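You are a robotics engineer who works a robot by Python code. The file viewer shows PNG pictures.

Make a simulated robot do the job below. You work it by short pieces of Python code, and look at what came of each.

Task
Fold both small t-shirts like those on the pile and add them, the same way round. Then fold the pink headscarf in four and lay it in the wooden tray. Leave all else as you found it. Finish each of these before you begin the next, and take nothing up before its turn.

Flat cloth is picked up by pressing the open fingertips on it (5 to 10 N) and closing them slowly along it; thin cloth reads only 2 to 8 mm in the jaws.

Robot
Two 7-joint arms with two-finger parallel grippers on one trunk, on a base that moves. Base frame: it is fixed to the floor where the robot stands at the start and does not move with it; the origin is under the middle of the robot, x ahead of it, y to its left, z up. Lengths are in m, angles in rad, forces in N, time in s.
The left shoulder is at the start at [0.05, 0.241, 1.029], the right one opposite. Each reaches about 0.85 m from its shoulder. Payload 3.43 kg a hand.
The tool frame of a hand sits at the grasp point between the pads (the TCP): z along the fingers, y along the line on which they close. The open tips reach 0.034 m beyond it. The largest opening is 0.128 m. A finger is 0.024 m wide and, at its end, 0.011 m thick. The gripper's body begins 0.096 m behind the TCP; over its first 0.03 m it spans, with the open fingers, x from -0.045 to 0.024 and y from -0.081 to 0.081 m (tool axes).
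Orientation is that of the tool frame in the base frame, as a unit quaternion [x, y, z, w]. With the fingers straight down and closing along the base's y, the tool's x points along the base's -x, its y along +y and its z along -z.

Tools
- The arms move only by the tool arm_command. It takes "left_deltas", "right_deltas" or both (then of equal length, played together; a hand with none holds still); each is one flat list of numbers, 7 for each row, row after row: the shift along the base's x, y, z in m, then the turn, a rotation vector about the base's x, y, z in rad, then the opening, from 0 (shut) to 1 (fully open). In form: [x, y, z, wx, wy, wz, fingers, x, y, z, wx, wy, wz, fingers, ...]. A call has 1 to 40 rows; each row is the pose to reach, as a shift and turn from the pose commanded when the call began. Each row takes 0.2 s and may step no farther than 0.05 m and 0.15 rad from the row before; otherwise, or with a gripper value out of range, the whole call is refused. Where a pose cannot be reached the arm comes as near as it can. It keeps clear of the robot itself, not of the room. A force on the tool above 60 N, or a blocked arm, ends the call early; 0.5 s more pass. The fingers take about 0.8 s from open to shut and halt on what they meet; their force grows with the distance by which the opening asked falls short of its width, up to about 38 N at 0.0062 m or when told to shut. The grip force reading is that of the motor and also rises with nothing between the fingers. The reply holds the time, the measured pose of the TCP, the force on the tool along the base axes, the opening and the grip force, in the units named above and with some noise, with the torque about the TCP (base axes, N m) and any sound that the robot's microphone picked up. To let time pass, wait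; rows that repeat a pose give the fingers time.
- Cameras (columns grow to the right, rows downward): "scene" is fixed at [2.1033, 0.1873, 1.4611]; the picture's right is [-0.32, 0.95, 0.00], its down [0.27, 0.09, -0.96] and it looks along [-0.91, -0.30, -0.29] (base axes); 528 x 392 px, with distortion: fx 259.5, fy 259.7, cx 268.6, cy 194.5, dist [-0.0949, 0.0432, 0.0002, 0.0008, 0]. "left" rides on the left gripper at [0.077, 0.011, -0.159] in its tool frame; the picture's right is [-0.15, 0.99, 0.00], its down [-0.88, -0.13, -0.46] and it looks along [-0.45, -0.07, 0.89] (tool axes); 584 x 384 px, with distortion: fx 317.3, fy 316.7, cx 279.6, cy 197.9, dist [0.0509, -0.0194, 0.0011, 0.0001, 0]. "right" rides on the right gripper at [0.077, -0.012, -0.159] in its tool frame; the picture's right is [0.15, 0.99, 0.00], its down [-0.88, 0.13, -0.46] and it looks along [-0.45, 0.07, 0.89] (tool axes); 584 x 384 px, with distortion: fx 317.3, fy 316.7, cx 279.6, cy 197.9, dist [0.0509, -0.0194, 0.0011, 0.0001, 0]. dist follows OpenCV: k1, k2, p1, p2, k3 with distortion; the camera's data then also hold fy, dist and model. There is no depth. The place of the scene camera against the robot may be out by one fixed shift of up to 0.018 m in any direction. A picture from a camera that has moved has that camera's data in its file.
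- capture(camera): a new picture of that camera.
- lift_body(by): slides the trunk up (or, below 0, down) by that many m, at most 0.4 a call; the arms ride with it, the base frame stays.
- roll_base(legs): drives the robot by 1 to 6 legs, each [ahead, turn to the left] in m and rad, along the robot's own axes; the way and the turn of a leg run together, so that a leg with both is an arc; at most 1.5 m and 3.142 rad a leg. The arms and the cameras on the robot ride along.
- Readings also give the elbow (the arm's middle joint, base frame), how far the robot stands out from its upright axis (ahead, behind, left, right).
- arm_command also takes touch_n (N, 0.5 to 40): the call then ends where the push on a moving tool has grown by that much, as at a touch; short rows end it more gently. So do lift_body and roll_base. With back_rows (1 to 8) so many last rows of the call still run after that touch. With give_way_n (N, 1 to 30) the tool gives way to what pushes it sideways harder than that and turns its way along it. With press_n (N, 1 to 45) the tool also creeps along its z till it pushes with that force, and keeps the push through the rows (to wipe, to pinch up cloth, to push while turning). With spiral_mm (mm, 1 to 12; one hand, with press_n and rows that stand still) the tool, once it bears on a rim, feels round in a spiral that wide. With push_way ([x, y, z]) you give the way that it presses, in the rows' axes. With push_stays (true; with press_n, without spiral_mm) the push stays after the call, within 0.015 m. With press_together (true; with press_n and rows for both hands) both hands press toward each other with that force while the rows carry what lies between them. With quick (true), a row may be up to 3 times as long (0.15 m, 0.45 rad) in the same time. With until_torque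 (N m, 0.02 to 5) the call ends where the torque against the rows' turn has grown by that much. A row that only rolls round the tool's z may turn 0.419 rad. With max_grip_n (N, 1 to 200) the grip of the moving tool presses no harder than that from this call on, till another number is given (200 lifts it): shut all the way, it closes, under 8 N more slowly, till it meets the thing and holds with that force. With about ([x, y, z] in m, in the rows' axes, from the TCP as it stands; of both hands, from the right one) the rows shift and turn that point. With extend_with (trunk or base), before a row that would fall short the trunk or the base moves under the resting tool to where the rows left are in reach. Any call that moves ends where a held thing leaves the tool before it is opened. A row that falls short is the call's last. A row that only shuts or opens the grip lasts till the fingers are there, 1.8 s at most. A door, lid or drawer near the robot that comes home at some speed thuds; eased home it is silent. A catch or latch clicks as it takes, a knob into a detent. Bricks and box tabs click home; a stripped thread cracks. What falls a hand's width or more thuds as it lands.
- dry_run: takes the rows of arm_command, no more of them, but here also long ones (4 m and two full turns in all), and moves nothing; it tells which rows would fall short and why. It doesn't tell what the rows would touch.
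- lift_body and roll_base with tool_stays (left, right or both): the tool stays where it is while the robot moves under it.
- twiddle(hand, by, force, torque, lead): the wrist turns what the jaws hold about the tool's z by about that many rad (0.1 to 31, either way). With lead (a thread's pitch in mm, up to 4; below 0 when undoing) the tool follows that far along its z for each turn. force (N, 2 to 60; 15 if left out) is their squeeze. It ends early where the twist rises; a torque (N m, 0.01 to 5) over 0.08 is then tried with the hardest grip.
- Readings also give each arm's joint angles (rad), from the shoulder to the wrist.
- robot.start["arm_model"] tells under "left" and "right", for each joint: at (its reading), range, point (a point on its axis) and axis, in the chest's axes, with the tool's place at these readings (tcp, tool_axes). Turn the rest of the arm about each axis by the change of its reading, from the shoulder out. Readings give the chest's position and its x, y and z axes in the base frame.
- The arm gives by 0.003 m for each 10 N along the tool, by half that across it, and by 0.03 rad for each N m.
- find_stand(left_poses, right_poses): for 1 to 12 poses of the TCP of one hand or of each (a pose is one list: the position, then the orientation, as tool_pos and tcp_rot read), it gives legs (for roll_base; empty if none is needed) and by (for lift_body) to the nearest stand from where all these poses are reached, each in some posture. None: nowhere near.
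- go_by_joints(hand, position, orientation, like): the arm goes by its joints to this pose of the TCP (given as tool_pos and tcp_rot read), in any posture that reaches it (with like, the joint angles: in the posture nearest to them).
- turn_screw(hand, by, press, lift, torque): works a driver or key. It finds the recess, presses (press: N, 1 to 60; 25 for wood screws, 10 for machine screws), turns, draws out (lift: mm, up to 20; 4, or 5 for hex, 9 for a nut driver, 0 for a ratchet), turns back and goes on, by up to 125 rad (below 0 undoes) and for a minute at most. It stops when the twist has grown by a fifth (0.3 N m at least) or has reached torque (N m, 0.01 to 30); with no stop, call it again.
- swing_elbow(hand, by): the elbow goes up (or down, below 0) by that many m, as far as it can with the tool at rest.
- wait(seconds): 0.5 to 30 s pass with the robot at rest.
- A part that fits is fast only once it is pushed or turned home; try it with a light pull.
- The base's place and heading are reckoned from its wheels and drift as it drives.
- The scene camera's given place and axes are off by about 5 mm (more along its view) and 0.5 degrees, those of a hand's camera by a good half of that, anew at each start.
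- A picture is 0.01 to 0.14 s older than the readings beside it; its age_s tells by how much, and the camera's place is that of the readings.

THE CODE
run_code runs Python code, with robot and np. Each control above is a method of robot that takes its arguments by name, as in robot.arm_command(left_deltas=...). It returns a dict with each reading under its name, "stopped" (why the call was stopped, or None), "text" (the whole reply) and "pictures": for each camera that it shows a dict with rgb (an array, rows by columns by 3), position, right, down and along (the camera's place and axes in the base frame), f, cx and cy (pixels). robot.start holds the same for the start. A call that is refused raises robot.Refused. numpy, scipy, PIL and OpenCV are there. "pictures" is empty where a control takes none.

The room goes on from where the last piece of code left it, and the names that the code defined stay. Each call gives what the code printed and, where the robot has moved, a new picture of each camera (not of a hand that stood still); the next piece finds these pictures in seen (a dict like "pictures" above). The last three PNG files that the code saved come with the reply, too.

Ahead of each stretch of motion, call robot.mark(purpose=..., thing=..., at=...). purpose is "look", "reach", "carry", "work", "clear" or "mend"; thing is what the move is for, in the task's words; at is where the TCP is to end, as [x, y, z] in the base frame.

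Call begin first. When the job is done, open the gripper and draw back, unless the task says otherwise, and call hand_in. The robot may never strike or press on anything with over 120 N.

Request:
begin()

```text
The code runs in /workdir/runs/start0.
t: 0.0
left_tool_pos: [0.4383, 0.0452, 0.9498]
left_tcp_rot: [-0.001, 1.0, 0.0, 0.0]
left_force: [0.0, 0.0, 0.0]
left_wrist_torque: [0.0, 0.0, 0.0]
left_opening: 0.1281
left_grip_force: 0.2
left_joint angles: [1.944, 0.326, -1.559, 1.559, -1.216, 1.703, -1.881]
left_elbow: [0.329, 0.322, 1.139]
right_tool_pos: [0.2567, -0.269, 1.0075]
right_tcp_rot: [0.0, 1.0, 0.0, -0.002]
right_force: [0.0, 0.0, 0.0]
right_wrist_torque: [0.0, 0.0, 0.0]
right_opening: 0.1281
right_grip_force: 0.1
right_joint angles: [-0.021, 2.117, 0.703, 2.25, -0.728, 1.665, -2.213]
right_elbow: [0.069, -0.499, 1.201]
trunk travel left (down, up): [-0.201, 0.2]
robot x, y, heading: [-0.0009, -0.0028, 0.006]
stands out: [0.48, 0.28, 0.38, 0.57]
chest position: [0.0, -0.0, 1.0294]
chest axes: [[1.0, 0.0, 0.0], [0.0, 1.0, 0.0], [0.0, 0.0, 1.0]]
at 0 s; pictures: scene, right, left
```

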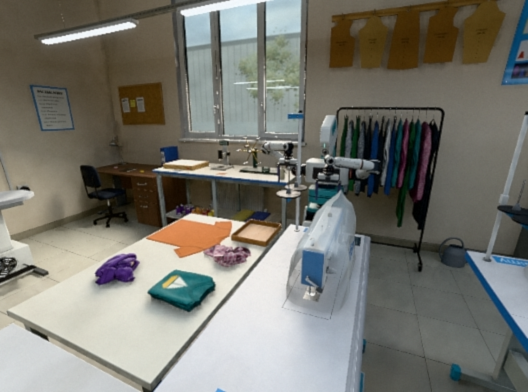

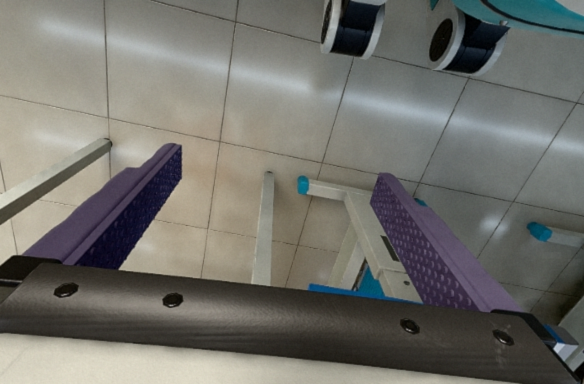

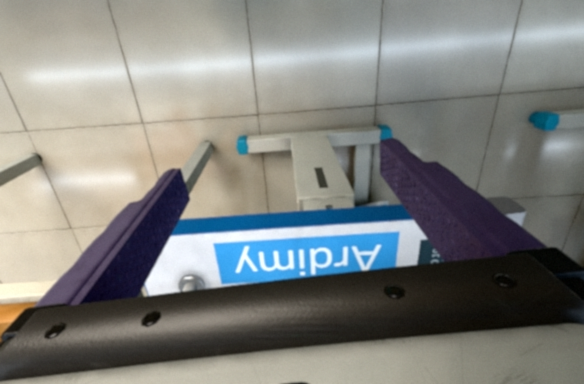

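```python
import numpy as np, cv2
from PIL import Image
print(robot.start.keys())
for k,v in robot.start.items():
    if k!='pictures': print(k, v)
p=robot.start['pictures']
for c in p:
    print(c,{k:(v if k!='rgb' else v.shape) for k,v in p[c].items()})
im=Image.fromarray(p['scene']['rgb'])
im.crop((60,190,320,340)).resize((1560,900),Image.LANCZOS).save('a.png')
im.resize((1584,1176),Image.LANCZOS).save('b.png')
```

```text
dict_keys(['stopped', 'text', 't', 'left_tool_pos', 'left_tcp_rot', 'left_force', 'left_wrist_torque', 'left_opening', 'left_grip_force', 'left_joint angles', 'left_elbow', 'right_tool_pos', 'right_tcp_rot', 'right_force', 'right_wrist_torque', 'right_opening', 'right_grip_force', 'right_joint angles', 'right_elbow', 'trunk travel left (down, up)', 'robot x, y, heading', 'stands out', 'chest position', 'chest axes', 'pictures', 'arm_model'])
stopped None
text t: 0.0
left_tool_pos: [0.4383, 0.0452, 0.9498]
left_tcp_rot: [-0.001, 1.0, 0.0, 0.0]
left_force: [0.0, 0.0, 0.0]
left_wrist_torque: [0.0, 0.0, 0.0]
left_opening: 0.1281
left_grip_force: 0.2
left_joint angles: [1.944, 0.326, -1.559, 1.559, -1.216, 1.703, -1.881]
left_elbow: [0.329, 0.322, 1.139]
right_tool_pos: [0.2567, -0.269, 1.0075]
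right_tcp_rot: [0.0, 1.0, 0.0, -0.002]
right_force: [0.0, 0.0, 0.0]
right_wrist_torque: [0.0, 0.0, 0.0]
right_opening: 0.1281
right_grip_force: 0.1
right_joint angles: [-0.021, 2.117, 0.703, 2.25, -0.728, 1.665, -2.213]
right_elbow: [0.069, -0.499, 1.201]
trunk travel left (down, up): [-0.201, 0.2]
robot x, y, heading: [-0.0009, -0.0028, 0.006]
stands out: [0.48, 0.28, 0.38, 0.57]
chest position: [0.0, -0.0, 1.0294]
chest axes: [[1.0, 0.0, 0.0], [0.0, 1.0, 0.0], [0.0, 0.0, 1.0]]
t 0.0
left_tool_pos [0.4383, 0.0452, 0.9498]
left_tcp_rot [-0.001, 1.0, 0.0, 0.0]
left_force [0.0, 0.0, 0.0]
left_wrist_torque [0.0, 0.0, 0.0]
left_opening 0.1281
left_grip_force 0.2
left_joint angles [1.944, 0.326, -1.559, 1.559, -1.216, 1.703, -1.881]
left_elbow [0.329, 0.322, 1.139]
right_tool_pos [0.2567, -0.269, 1.0075]
right_tcp_rot [0.0, 1.0, 0.0, -0.002]
right_force [0.0, 0.0, 0.0]
right_wrist_torque [0.0, 0.0, 0.0]
right_opening 0.1281
right_grip_force 0.1
right_joint angles [-0.021, 2.117, 0.703, 2.25, -0.728, 1.665, -2.213]
right_elbow [0.069, -0.499, 1.201]
trunk travel left (down, up) [-0.201, 0.2]
robot x, y, heading [-0.0009, -0.0028, 0.006]
stands out [0.48, 0.28, 0.38, 0.57]
chest position [0.0, -0.0, 1.0294]
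chest axes [[1.0, 0.0, 0.0], [0.0, 1.0, 0.0], [0.0, 0.0, 1.0]]
arm_model {'left': {'at': [1.94447, 0.32603, -1.55858, 1.55806, -1.21597, 1.70344, -1.88199], 'range': [[-1.15192, 2.96706], [-0.40143, 2.56563], [-2.56563, 2.56563], [0.03491, 2.51327], [-2.86234, 2.86234], [-2.00713, 2.00713], [-3.00197, 3.00197]], 'point': [[0.05, 0.1767, 0.0], [0.05, 0.2411, 0.0], [0.132, 0.2709, 0.0322], [0.3293, 0.3215, 0.1098], [0.3761, 0.2376, 0.1294], [0.4383, 0.0452, 0.1564], [0.4383, 0.0452, 0.1014]], 'axis': [[0.0, -1.0, 0.0], [-0.365, 0.0, 0.931], [-0.8819, -0.3203, -0.3458], [0.3686, -0.0115, -0.9295], [-0.305, 0.9431, -0.1326], [0.9515, 0.3076, -0.0002], [0.0001, 0.0004, 1.0]], 'slides': [False, False, False, False, False, False, False], 'tcp': [0.4383, 0.0451, -0.0796], 'tool_axes': [[-1.0, -0.0016, 0.0001], [-0.0016, 1.0, -0.0004], [-0.0001, -0.0004, -1.0]]}, 'right': {'at': [-0.02059, 2.11761, 0.70319, 2.24886, -0.72815, 1.6647, -2.2129], 'range': [[-1.15192, 2.96706], [-0.40143, 2.56563], [-2.56563, 2.56563], [0.03491, 2.51327], [-2.86234, 2.86234], [-2.00713, 2.00713], [-3.00197, 3.00197]], 'point': [[0.05, -0.1768, 0.0], [0.05, -0.2412, 0.0], [0.051, -0.3206, 0.0483], [0.0688, -0.4992, 0.1719], [0.1359, -0.4318, 0.1955], [0.2575, -0.269, 0.2142], [0.2573, -0.269, 0.1592]], 'axis': [[0.0, -1.0, 0.0], [-0.9998, 0.0, 0.0207], [0.0107, -0.8542, 0.5198], [-0.633, 0.3966, 0.6649], [0.5961, 0.7977, 0.0917], [-0.8012, 0.5984, 0.003], [-0.0036, 0.0002, -1.0]], 'slides': [False, False, False, False, False, False, False], 'tcp': [0.2567, -0.269, -0.0218], 'tool_axes': [[-1.0, -0.0005, 0.0036], [-0.0005, 1.0, 0.0002], [-0.0036, 0.0002, -1.0]]}}
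scene {'position': array([2.1033, 0.1873, 1.4611]), 'right': array([-0.3166,  0.9486,  0.    ]), 'down': array([ 0.2728,  0.091 , -0.9577]), 'along': array([-0.9085, -0.3032, -0.2876]), 'f': 259.5, 'cx': 268.6, 'cy': 194.5, 'fy': 259.7, 'dist': array([-0.0949,  0.0432,  0.0002,  0.0008,  0.    ]), 'model': 'radial', 'age_s': 0.1, 'rgb': (392, 528, 3)}
right {'position': array([ 0.1808, -0.2802,  1.1676]), 'right': array([-1.460e-01,  9.892e-01, -6.000e-04]), 'down': array([0.8815, 0.1304, 0.4538]), 'along': array([ 0.449 ,  0.0657, -0.8911]), 'f': 317.3, 'cx': 279.6, 'cy': 197.9, 'fy': 316.7, 'dist': array([ 0.0509, -0.0194,  0.0011,  0.0001,  0.    ]), 'model': 'radial', 'age_s': 0.11, 'rgb': (384, 584, 3)}
left {'position': array([0.3609, 0.0566, 1.1096]), 'right': array([ 0.1455,  0.9894, -0.0011]), 'down': array([ 0.8801, -0.129 ,  0.4569]), 'along': array([ 0.4519, -0.0674, -0.8895]), 'f': 317.3, 'cx': 279.6, 'cy': 197.9, 'fy': 316.7, 'dist': array([ 0.0509, -0.0194,  0.0011,  0.0001,  0.    ]), 'model': 'radial', 'age_s': 0.105, 'rgb': (384, 584, 3)}
at 0 s; pictures: a.png, b.png
```

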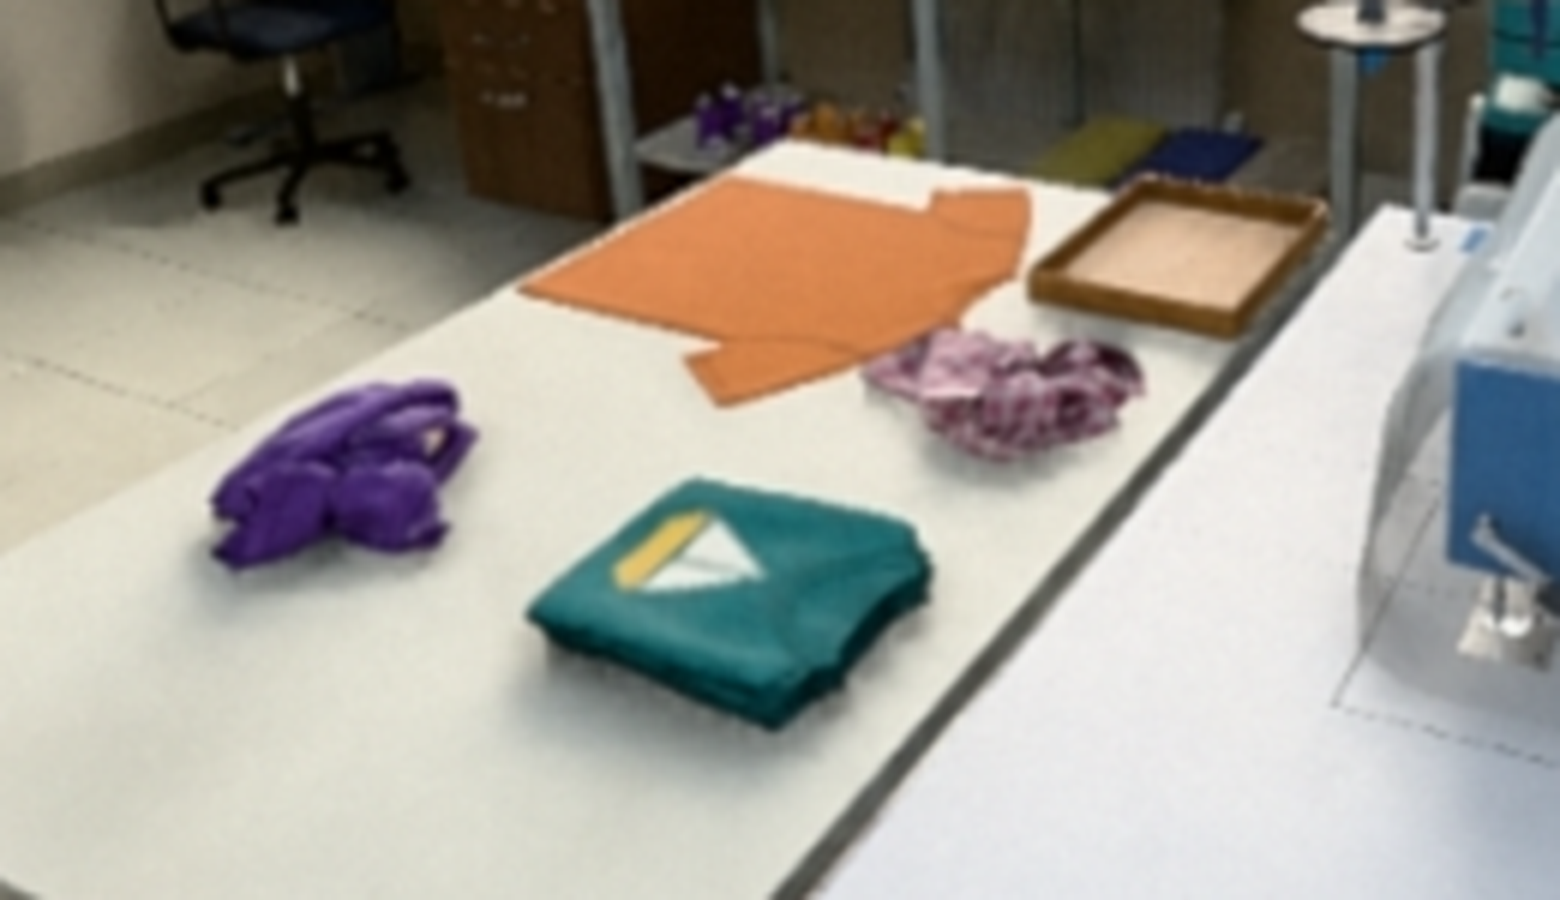

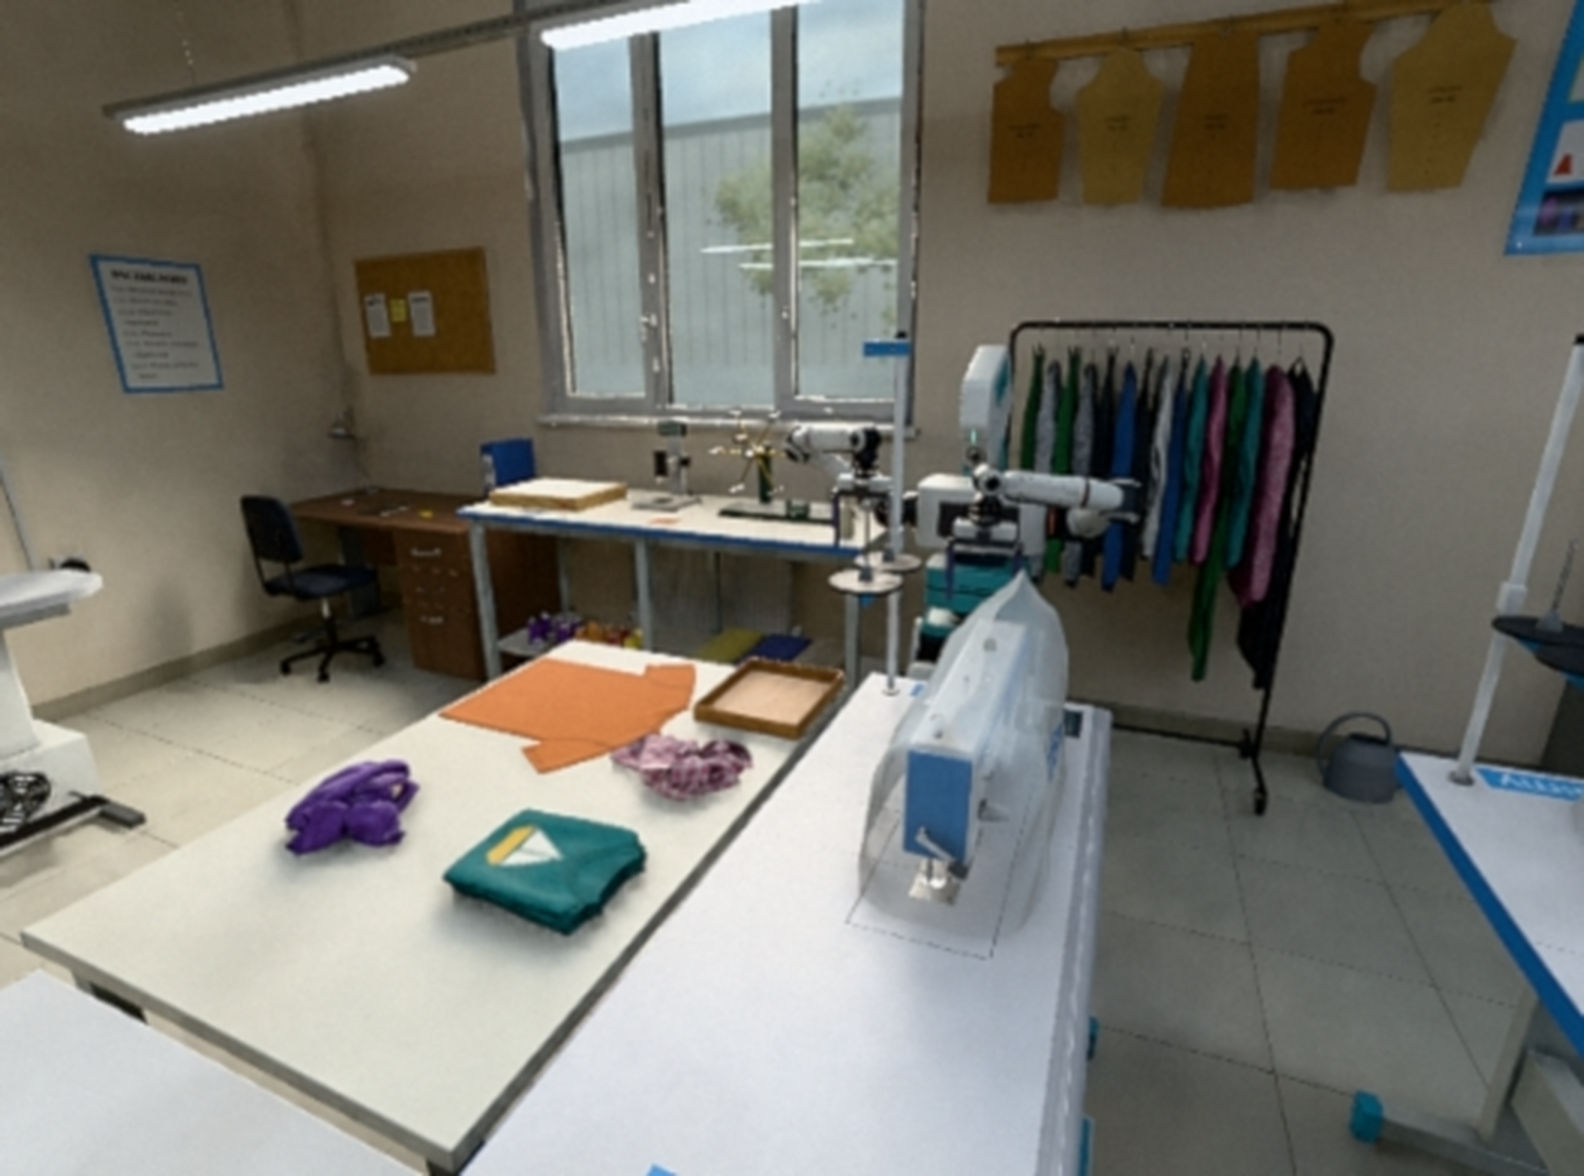

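```python
def ray(pic,u,v):
    K=np.array([[pic['f'],0,pic['cx']],[0,pic['fy'],pic['cy']],[0,0,1.]])
    n=cv2.undistortPointsIter(np.array([[[u,v]]],float),K,np.array(pic['dist'],float),None,None,(cv2.TERM_CRITERIA_COUNT|cv2.TERM_CRITERIA_EPS,50,1e-9))[0,0]
    d=n[0]*np.array(pic['right'])+n[1]*np.array(pic['down'])+np.array(pic['along'])
    return np.array(pic['position'],float),d/np.linalg.norm(d)
def onz(pic,u,v,z):
    o,d=ray(pic,u,v); return o+d*(z-o[2])/d[2]
def proj(pic,P):
    P=np.atleast_2d(np.array(P,float))-np.array(pic['position'])
    c=np.stack([P@pic['right'],P@pic['down'],P@pic['along']],1)
    K=np.array([[pic['f'],0,pic['cx']],[0,pic['fy'],pic['cy']],[0,0,1.]])
    uv,_=cv2.projectPoints(c,np.zeros(3),np.zeros(3),K,np.array(pic['dist'],float))
    return uv[:,0,:]
def tri(obs):
    A=np.zeros((3,3));b=np.zeros(3)
    for pic,u,v in obs:
        o,d=ray(pic,u,v);M=np.eye(3)-np.outer(d,d);A+=M;b+=M@o
    P=np.linalg.solve(A,b)
    return P,[np.round(proj(pic,P)[0]-[u,v],1) for pic,u,v in obs]
np.set_printoptions(precision=4,suppress=True,linewidth=150)
S0=p['scene']
def A(x,y): return (60+(x+.5)/6-.5,190+(y+.5)/6-.5)
def B(x,y): return ((x+.5)/3-.5,(y+.5)/3-.5)
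pts={'far corner':A(783,140),'near left':B(22,933),'near right':B(455,1155),'hem1':A(730,178),'hem2':A(520,290),'sleeveA':A(1028,190),'sleeveB':A(722,405),'tray1':A(1030,298),'tray2':A(1238,336),'purple':A(330,500),'pile':A(730,620),'scarf':A(1010,410),'sewcorner':B(870,673)}
for z in (0.65,0.7,0.75,0.8):
    print(z)
    for k,(u,v) in pts.items(): print('  ',k,onz(S0,u,v,z))
print('legs',onz(p['right'],108,143,0),onz(p['right'],269,173,0),onz(p['left'],208,143,0),onz(p['left'],38,158,0))
for k,(u,v) in {'bench leg':B(492,680),'desk':B(478,681),'chair':B(323,680),'iron':B(143,820),'iron2':B(95,775),'rack':B(1260,812),'bench2':B(855,690)}.items(): print(k,onz(S0,u,v,0))
```

```text
0.65
   far corner [ 0.299  -1.1484  0.65  ]
   near left [ 1.6164 -1.2061  0.65  ]
   near right [ 1.6699 -0.3545  0.65  ]
   hem1 [ 0.4502 -1.1312  0.65  ]
   hem2 [ 0.8291 -1.1523  0.65  ]
   sleeveA [ 0.3529 -0.7192  0.65  ]
   sleeveB [ 0.9668 -0.7611  0.65  ]
   tray1 [ 0.6446 -0.5724  0.65  ]
   tray2 [ 0.6546 -0.3149  0.65  ]
   purple [ 1.2365 -0.9989  0.65  ]
   pile [ 1.2496 -0.5449  0.65  ]
   scarf [ 0.8769 -0.4804  0.65  ]
   sewcorner [ 0.256  -0.2539  0.65  ]
0.7
   far corner [ 0.4102 -1.0661  0.7   ]
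   near left [ 1.6464 -1.1202  0.7   ]
   near right [ 1.6966 -0.3211  0.7   ]
   hem1 [ 0.5521 -1.05    0.7   ]
   hem2 [ 0.9077 -1.0697  0.7   ]
   sleeveA [ 0.4608 -0.6633  0.7   ]
   sleeveB [ 1.0368 -0.7027  0.7   ]
   tray1 [ 0.7345 -0.5256  0.7   ]
   tray2 [ 0.7439 -0.2839  0.7   ]
   purple [ 1.29   -0.9258  0.7   ]
   pile [ 1.3022 -0.4998  0.7   ]
   scarf [ 0.9525 -0.4392  0.7   ]
   sewcorner [ 0.3698 -0.2267  0.7   ]
0.75
   far corner [ 0.5214 -0.9838  0.75  ]
   near left [ 1.6765 -1.0343  0.75  ]
   near right [ 1.7233 -0.2877  0.75  ]
   hem1 [ 0.654  -0.9687  0.75  ]
   hem2 [ 0.9862 -0.9871  0.75  ]
   sleeveA [ 0.5687 -0.6074  0.75  ]
   sleeveB [ 1.1069 -0.6442  0.75  ]
   tray1 [ 0.8244 -0.4787  0.75  ]
   tray2 [ 0.8332 -0.253   0.75  ]
   purple [ 1.3434 -0.8526  0.75  ]
   pile [ 1.3548 -0.4547  0.75  ]
   scarf [ 1.0281 -0.398   0.75  ]
   sewcorner [ 0.4837 -0.1995  0.75  ]
0.8
   far corner [ 0.6327 -0.9014  0.8   ]
   near left [ 1.7065 -0.9484  0.8   ]
   near right [ 1.75   -0.2543  0.8   ]
   hem1 [ 0.7559 -0.8874  0.8   ]
   hem2 [ 1.0648 -0.9045  0.8   ]
   sleeveA [ 0.6766 -0.5515  0.8   ]
   sleeveB [ 1.1769 -0.5857  0.8   ]
   tray1 [ 0.9143 -0.4319  0.8   ]
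   tray2 [ 0.9225 -0.222   0.8   ]
   purple [ 1.3968 -0.7795  0.8   ]
   pile [ 1.4074 -0.4095  0.8   ]
   scarf [ 1.1037 -0.3569  0.8   ]
   sewcorner [ 0.5976 -0.1723  0.8   ]
legs [ 0.6339 -0.8642  0.    ] [ 0.6653 -0.252   0.    ] [ 0.667  -0.2501 -0.    ] [ 0.6362 -0.8689  0.    ]
bench leg [-0.5689 -2.2617  0.    ]
desk [-0.5369 -2.3168  0.    ]
chair [-0.2907 -3.0354  0.    ]
iron [ 0.7806 -2.5933  0.    ]
iron2 [ 0.6493 -3.0822 -0.    ]
rack [-0.4723  0.9347  0.    ]
bench2 [-1.0151 -0.6246 -0.    ]
at 0 s; pictures: none, as the robot has not moved
```

```python
def crop(pic,box,s,name):
    im=Image.fromarray(pic['rgb'] if isinstance(pic,dict) else pic)
    im.crop(box).resize((int((box[2]-box[0])*s),int((box[3]-box[1])*s)),Image.BICUBIC).save(name)
# average several scene pictures for less grain
def avg(cam,n=6):
    ps=[robot.capture(camera=cam)['pictures'][cam] for i in range(n)]
    q=dict(ps[-1]); q['rgb']=np.mean([x['rgb'].astype(float) for x in ps],0).round().astype(np.uint8); return q
S0=avg('scene',8)
crop(S0,(240,90,400,260),7,'a.png')
crop(p['left'],(0,100,292,384),4,'b.png')
crop(S0,(135,255,230,320),14,'c.png')
```

```text
at 0 s; pictures: a.png, b.png, c.png
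```

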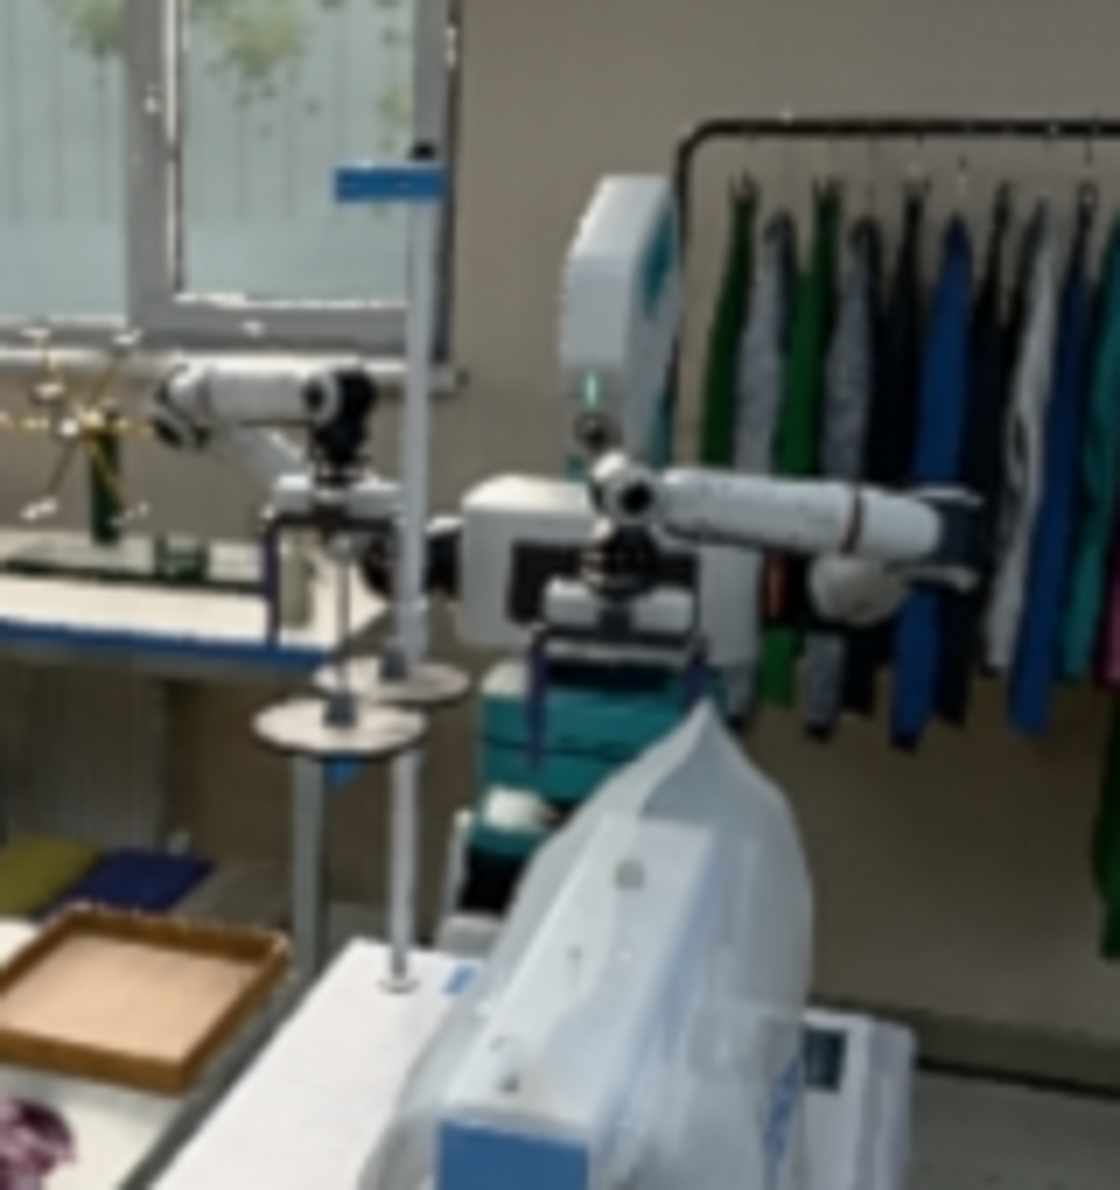

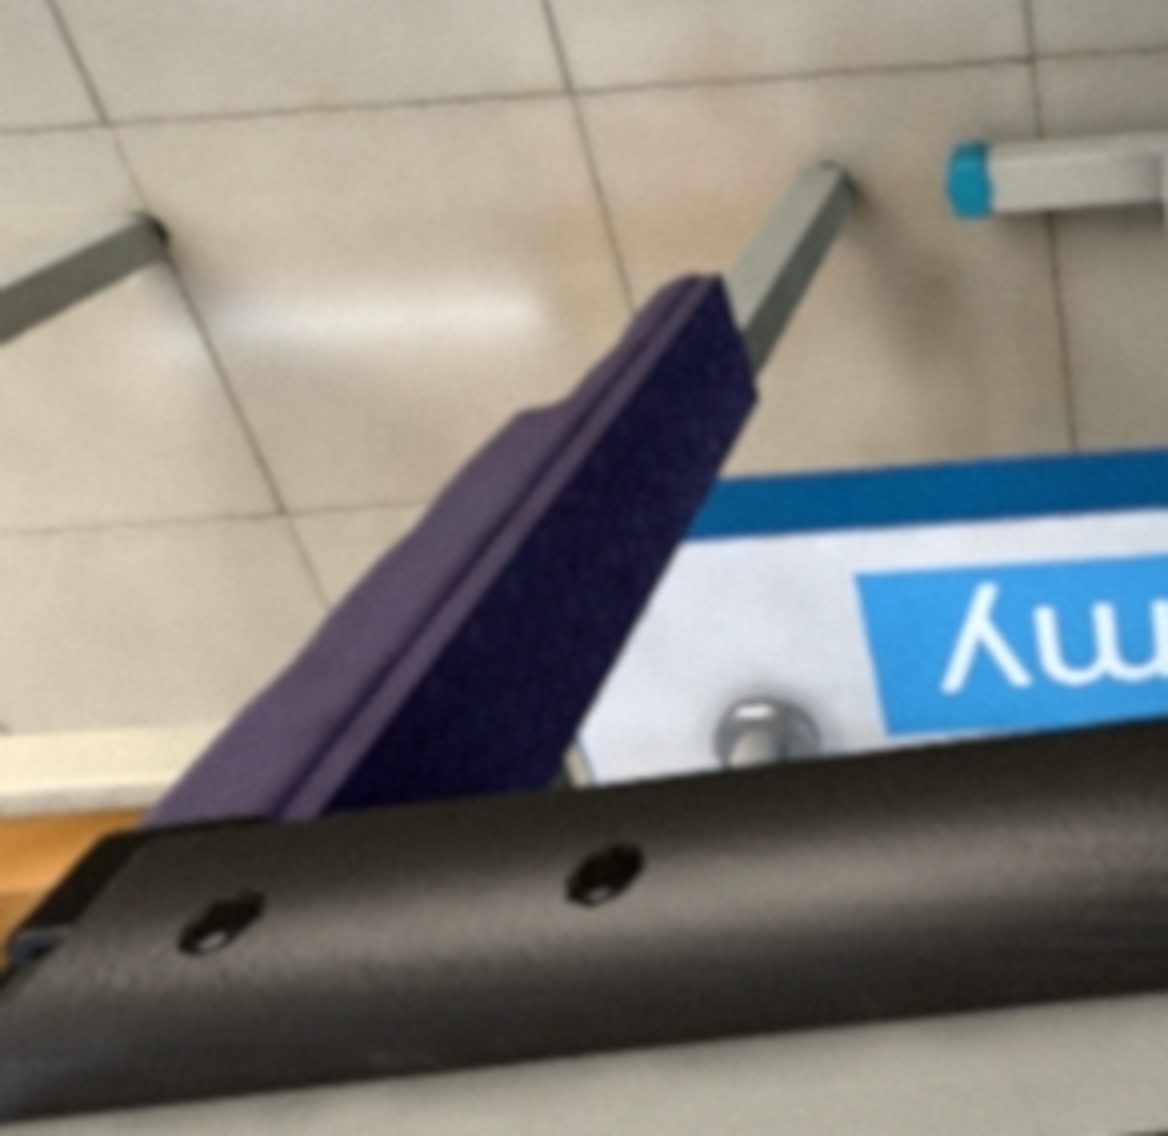

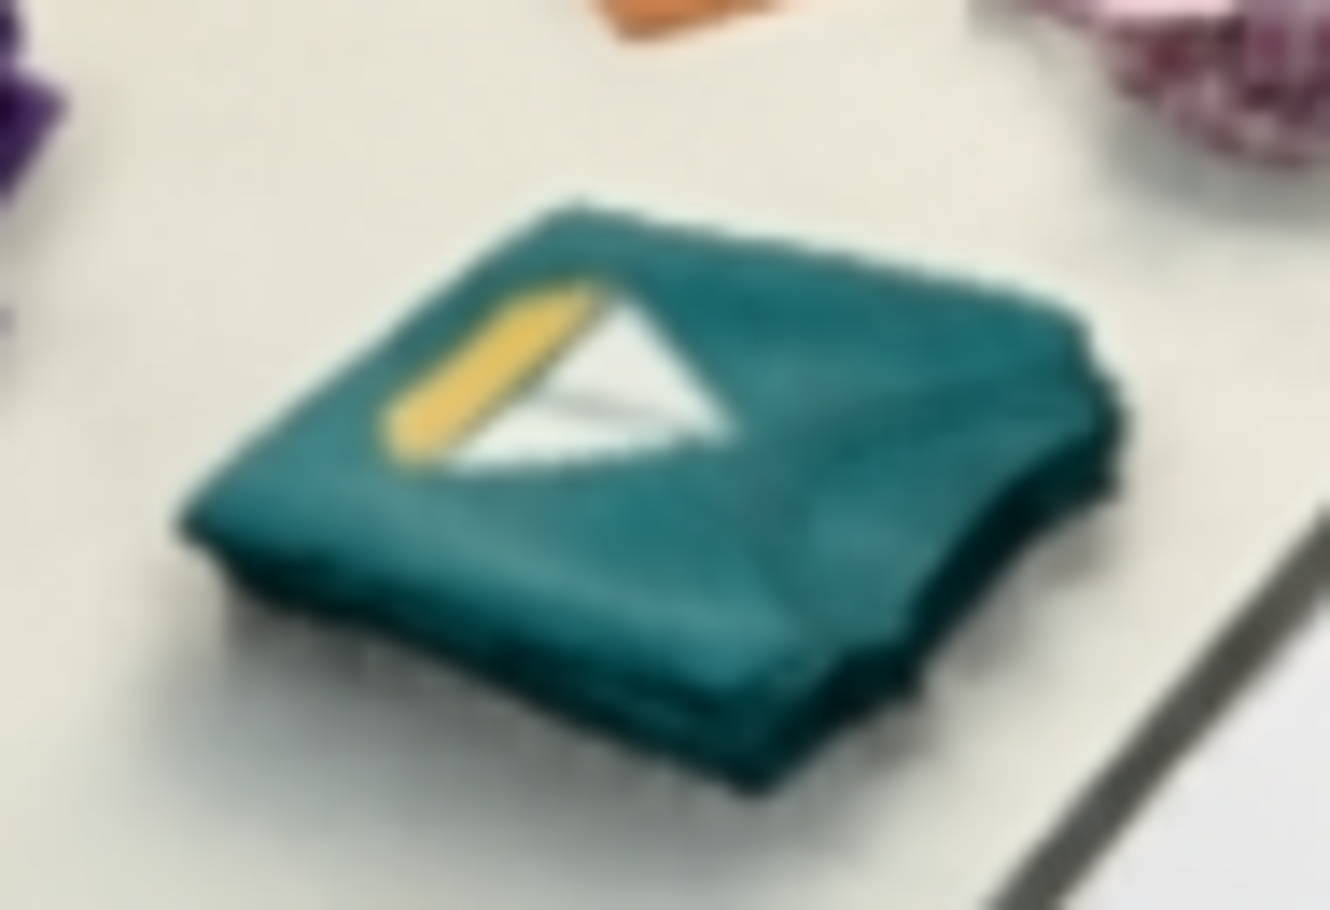

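```python
print(tri([(p['left'],191.2,284),(S0,240+398/7-.5,90+983/7-.5)]))
# table edge in left cam at (5,301)
for z in (0.74,0.76,0.78,0.8): print(z,onz(p['left'],5,297,z),onz(S0,*A(783,140),z),onz(S0,*A(1110,190),z))
# discs: intersect with x planes
def onx(pic,u,v,x):
    o,d=ray(pic,u,v); return o+d*(x-o[0])/d[0]
for nm,(u,v) in {'discA_l':(252,728),'discA_r':(428,728),'discB_l':(312,680),'discB_r':(468,680),'bar':(335,185)}.items():
    print(nm,[onx(S0,240+u/7,90+v/7,x) for x in (0.55,0.65,0.75)])
for z in (0.8,0.85,0.9): print('bench',z,onz(S0,*B(458,512),z),onz(S0,*B(850,548),z))
for z in (0.76,0.78,0.8): print('tab2',z,onz(S0,*B(45,970),z),onz(S0,*B(0,990),z),onz(S0,*B(420,1172),z))
print('iron',[onz(S0,*B(103,580),z) for z in (0.8,0.9,1.0)],onz(S0,*B(0,860),0))
```

```text
(array([ 0.641 , -0.1119,  0.7818]), [array([-5.1,  2.1]), array([1. , 0.6])])
0.74 [ 0.6548 -0.4061  0.74  ] [ 0.4992 -1.0002  0.74  ] [ 0.5153 -0.5251  0.74  ]
0.76 [ 0.6389 -0.381   0.76  ] [ 0.5437 -0.9673  0.76  ] [ 0.5594 -0.5054  0.76  ]
0.78 [ 0.623 -0.356  0.78 ] [ 0.5882 -0.9344  0.78  ] [ 0.6034 -0.4856  0.78  ]
0.8 [ 0.6071 -0.331   0.8   ] [ 0.6327 -0.9014  0.8   ] [ 0.6475 -0.4658  0.8   ]
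discA_l [array([ 0.55  , -0.2802,  0.9776]), array([ 0.65  , -0.2501,  1.0087]), array([ 0.75  , -0.22  ,  1.0399])]
discA_r [array([ 0.55  , -0.1144,  0.9933]), array([ 0.65  , -0.095 ,  1.0234]), array([ 0.75  , -0.0755,  1.0535])]
discB_l [array([ 0.55  , -0.2233,  1.0287]), array([ 0.65  , -0.1969,  1.0566]), array([ 0.75  , -0.1705,  1.0844])]
discB_r [array([ 0.55  , -0.0799,  1.0411]), array([ 0.65  , -0.0627,  1.0681]), array([ 0.75  , -0.0455,  1.0951])]
bar [array([ 0.55  , -0.2104,  1.4655]), array([ 0.65  , -0.1848,  1.4652]), array([ 0.75  , -0.1592,  1.465 ])]
bench 0.8 [-0.5511 -2.3184  0.8   ] [-0.454  -0.5067  0.8   ]
bench 0.85 [-0.3504 -2.1289  0.85  ] [-0.2606 -0.4543  0.85  ]
bench 0.9 [-0.1496 -1.9394  0.9   ] [-0.0671 -0.4018  0.9   ]
tab2 0.76 [ 1.7116 -0.9134  0.76  ] [ 1.7445 -0.9256  0.76  ] [ 1.7517 -0.2997  0.76  ]
tab2 0.78 [ 1.7228 -0.882   0.78  ] [ 1.7547 -0.8939  0.78  ] [ 1.7617 -0.2858  0.78  ]
tab2 0.8 [ 1.734  -0.8506  0.8   ] [ 1.7649 -0.8621  0.8   ] [ 1.7718 -0.2719  0.8   ]
iron [array([ 0.6758, -2.6518,  0.8   ]), array([ 0.8917, -2.2223,  0.9   ]), array([ 1.1077, -1.7929,  1.    ])] [ 1.0586 -2.7758  0.    ]
at 0 s; pictures: none, as the robot has not moved
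```

```python
from scipy.spatial.transform import Rotation as Rot
for nm,(u,v,z) in {'w1':(355,30,0.05),'w2':(465,45,0.05),'body':(540,28,0.2),'body2':(470,15,0.2),'body3':(583,33,.2)}.items(): print(nm,onz(p['right'],u,v,z))
crop(p['right'],(292,0,584,120),4,'a.png')
AM=robot.start['arm_model']
def fk(h,q):
    m=AM[h]; R=np.eye(3); t=np.zeros(3); pts=[]
    for i in range(7):
        a=np.array(m['axis'][i]);a/=np.linalg.norm(a); c=np.array(m['point'][i])
        pts.append(R@c+t)
        Ri=Rot.from_rotvec(a*(q[i]-m['at'][i])).as_matrix()
        t=t+R@(c-Ri@c); R=R@Ri
    return R@np.array(m['tcp'])+t, R@np.array(m['tool_axes']).T, np.array(pts)
for h in AM:
    P,R,pts=fk(h,AM[h]['at']); print(h,P,np.linalg.norm(pts[3]-pts[1]),np.linalg.norm(pts[5]-pts[3]),np.linalg.norm(P-pts[5]))
def Rtool(yaw,tilt=0,tdir=None):
    # yaw: turn about z of the default down pose; tilt: fingers lean toward direction tdir (default: yaw)
    R=Rot.from_euler('z',yaw)*Rot.from_quat([0,1,0,0])
    if tdir is None: tdir=yaw
    ax=np.array([np.sin(tdir),-np.cos(tdir),0])
    return Rot.from_rotvec(ax*tilt)*R
print(Rtool(0,0.5).as_matrix())
H=np.radians(87)
def pose(P,R): return list(map(float,P))+list(map(float,R.as_quat()))
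for tilt in (0,0.5):
    r=robot.find_stand(left_poses=[pose([0.75,-0.55,0.815],Rtool(H,tilt)),pose([0.75,-0.92,0.815],Rtool(H,0))],right_poses=[pose([1.0,-0.55,0.815],Rtool(H,tilt)),pose([1.0,-0.92,0.815],Rtool(H,0))])
    print(r['text'])
```

```text
w1 [ 0.1346 -0.0531  0.05  ]
w2 [0.1285 0.2955 0.05  ]
body [0.0713 0.3939 0.2   ]
body2 [0.0676 0.2017 0.2   ]
body3 [0.0667 0.5107 0.2   ]
left [ 0.4383  0.0451 -0.0796] 0.3106906660973258 0.30065636530763823 0.23600002118643973
right [ 0.2567 -0.269  -0.0218] 0.31059145191070536 0.3006476675445861 0.23600135592830815
[[-0.8776  0.      0.4794]
 [ 0.      1.      0.    ]
 [-0.4794  0.     -0.8776]]
legs: None
by: None
legs: [[0.0, -0.895], [1.4407, 0.0], [0.0, 2.466]]
by: -0.2
at 0 s; pictures: scene, a.png
```

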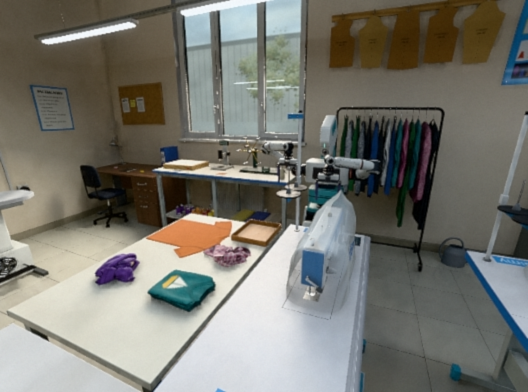

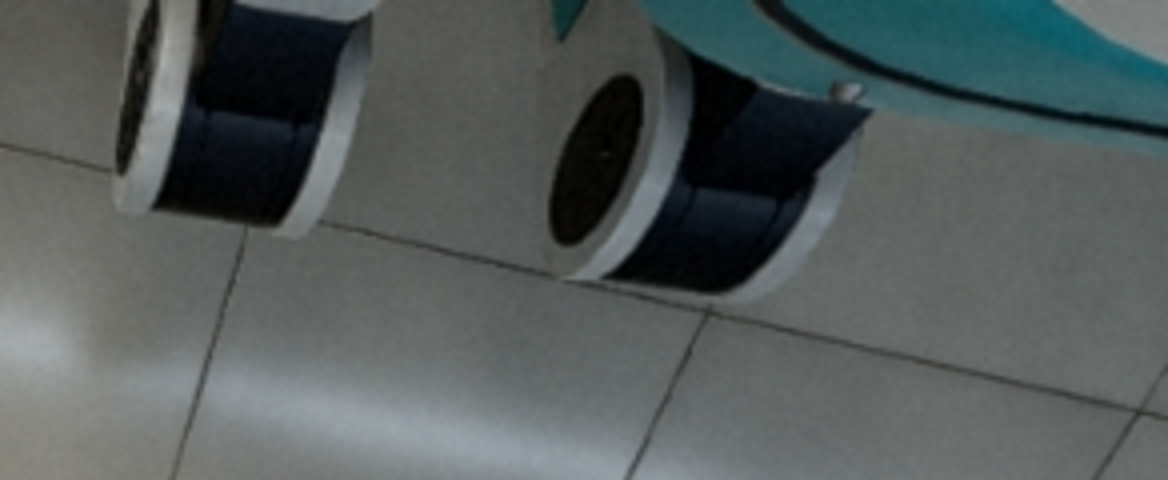

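```python
from scipy.spatial.transform import Slerp
from scipy.interpolate import PchipInterpolator
ST={'r':robot.start}
def upd(r):
    ST['r']=r; return r
def cur(h):
    r=ST['r']; return np.array(r[h+'_tool_pos'],float),Rot.from_quat(r[h+'_tcp_rot'])
OPEN={'left':1.0,'right':1.0}
def show(r=None):
    r=r or ST['r']
    print('t',r['t'],'stopped',r['stopped'],'base',r.get('robot x, y, heading'),'chest z',r['chest position'][2])
    for h in ('left','right'):
        print(' ',h,r[h+'_tool_pos'],'F',r[h+'_force'],'open',r[h+'_opening'],'grip',r[h+'_grip_force'],'elb',r[h+'_elbow'],'q',r[h+'_joint angles'])
def plan(way,vmax=0.04,wmax=0.12,omax=0.3,minrows=None):
    # way: {hand:[(P,R,open),...]} the same number of waypoints for each hand; None keeps the value. Smooth path through them.
    hs=list(way); n=len(way[hs[0]]); K={}
    for h in hs:
        P,R=cur(h); o=OPEN[h]; L=[(P,R,o)]
        for w in way[h]:
            P=np.array(w[0],float) if w[0] is not None else P
            R=w[1] if len(w)>1 and w[1] is not None else R
            o=w[2] if len(w)>2 and w[2] is not None else o
            L.append((P,R,o))
        K[h]=L
    vm=np.broadcast_to(vmax,(n,))
    dur=[]
    for i in range(n):
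        d=0.3 if minrows is None else max(0.3,minrows[i])
        for h in hs:
            a,b=K[h][i],K[h][i+1]
            d=max(d,np.linalg.norm(b[0]-a[0])/vm[i],(b[1]*a[1].inv()).magnitude()/wmax,abs(b[2]-a[2])/omax)
        dur.append(d)
    T=np.r_[0,np.cumsum(dur)]
    N=int(np.ceil(T[-1]))
    while True:
        ts=np.linspace(0,T[-1],N+1); out={}; ok=True
        for h in hs:
            Ps=PchipInterpolator(T,np.array([k[0] for k in K[h]]))(ts)
            Rs=Slerp(T,Rot.concatenate([k[1] for k in K[h]]))(np.clip(ts,0,T[-1]))
            os_=np.interp(ts,T,[k[2] for k in K[h]])
            if np.linalg.norm(np.diff(Ps,axis=0),axis=1).max()>0.048 or (Rs[1:]*Rs[:-1].inv()).magnitude().max()>0.145: ok=False
            out[h]=(Ps[1:],Rs[1:],os_[1:])
        if ok: return out
        N+=1
def rows_of(tr,h,i0,i1,P0,R0):
    Ps,Rs,os_=tr[h]; L=[]
    for i in range(i0,i1):
        L+=list(Ps[i]-P0)+list((Rs[i]*R0.inv()).as_rotvec())+[float(np.clip(os_[i],0,1))]
    return [float(x) for x in L]
def dry(way,**k):
    tr=plan(way,**k); N=len(next(iter(tr.values()))[0])
    idx=np.unique(np.linspace(0,N-1,min(N,40)).round().astype(int))
    a={}
    for h in tr:
        P0,R0=cur(h); a[h+'_deltas']=sum([rows_of(tr,h,i,i+1,P0,R0) for i in idx],[])
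    r=robot.dry_run(**a); print(N,'rows:',r['text']); return r
def go(way,vmax=0.04,wmax=0.12,omax=0.3,minrows=None,**kw):
    tr=plan(way,vmax,wmax,omax,minrows); N=len(next(iter(tr.values()))[0])
    nch=int(np.ceil(N/40)); cuts=np.linspace(0,N,nch+1).round().astype(int)
    base={h:cur(h) for h in tr}
    for i0,i1 in zip(cuts[:-1],cuts[1:]):
        a={h+'_deltas':rows_of(tr,h,i0,i1,*base[h]) for h in tr}
        r=upd(robot.arm_command(**a,**kw))
        for h in tr: OPEN[h]=float(tr[h][2][i1-1]); base[h]=(tr[h][0][i1-1],tr[h][1][i1-1])
        if r['stopped']: print('STOPPED',r['stopped']); break
    for h in tr:
        e=np.linalg.norm(cur(h)[0]-tr[h][0][-1])
        if e>0.006 and not r['stopped'] and 'press_n' not in kw: print('short',h,round(e,4))
    return r
w={'left':[([0.31,0.17,1.10],Rtool(0,0.2))],'right':[([0.31,-0.17,1.10],Rtool(0,0.2))]}
dry(w)
w2={'left':[([0.33,0.17,1.12],Rtool(0,0.3))],'right':[([0.33,-0.17,1.12],Rtool(0,0.3))]}
dry(w2)
```

```text
6 rows: every row is in reach
6 rows: every row is in reach
at 0 s; pictures: scene
```

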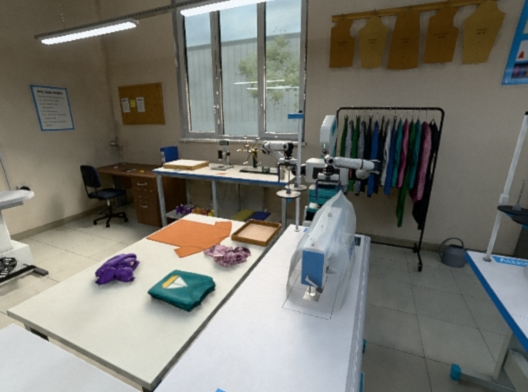

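```python
robot.mark(purpose='reach',thing='orange t-shirt',at=[0.72,-0.85,1.16])
go({'left':[([0.37,0.14,1.01],Rtool(0,0.2))],'right':[([0.37,-0.14,1.01],Rtool(0,0.2))]})
upd(robot.lift_body(by=0.15))
show(); print(ST['r']['stands out'])
```

```text
t 3.9 stopped None base [-0.0009, -0.0028, 0.006] chest z 1.1788
  left [0.37, 0.14, 1.159] F [1.0, 0.1, -0.4] open 0.1281 grip 0.0 elb [0.263, 0.424, 1.313] q [2.122, 0.693, -1.447, 2.012, -1.169, 1.761, -1.765]
  right [0.3699, -0.1401, 1.1597] F [-0.5, 0.7, -1.7] open 0.1281 grip 0.1 elb [0.18, -0.404, 1.409] q [-0.476, 2.534, 1.065, 2.012, -0.892, 1.375, -1.995]
[0.4, 0.28, 0.48, 0.47]
at 4 s; pictures: scene, right, left
```

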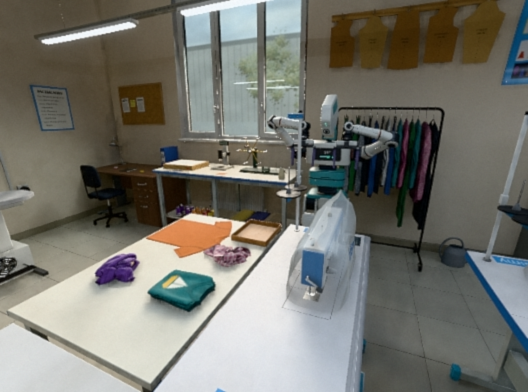

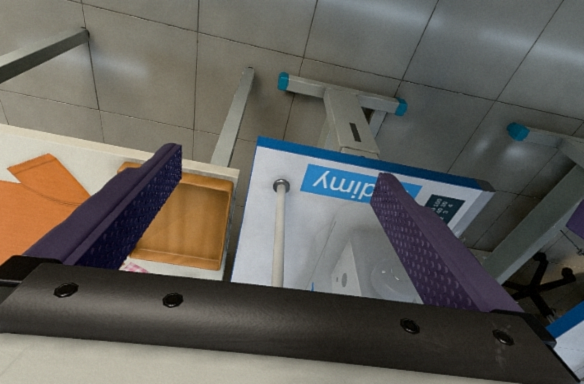

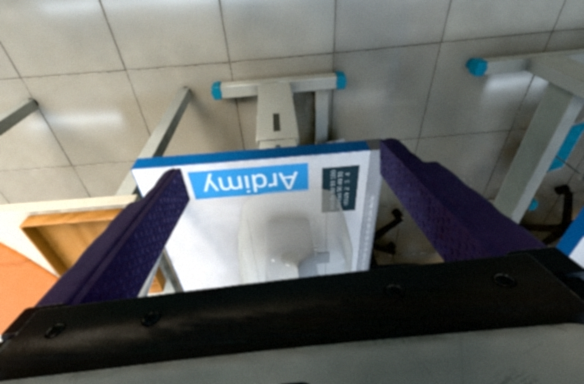

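```python
R1=avg('right',4); L1=avg('left',4)
crop(R1,(0,110,260,290),6,'a.png'); crop(L1,(0,150,200,310),6,'b.png'); crop(S0,(135,205,295,275),10,'c.png')
```

```text
at 4 s; pictures: a.png, b.png, c.png
```

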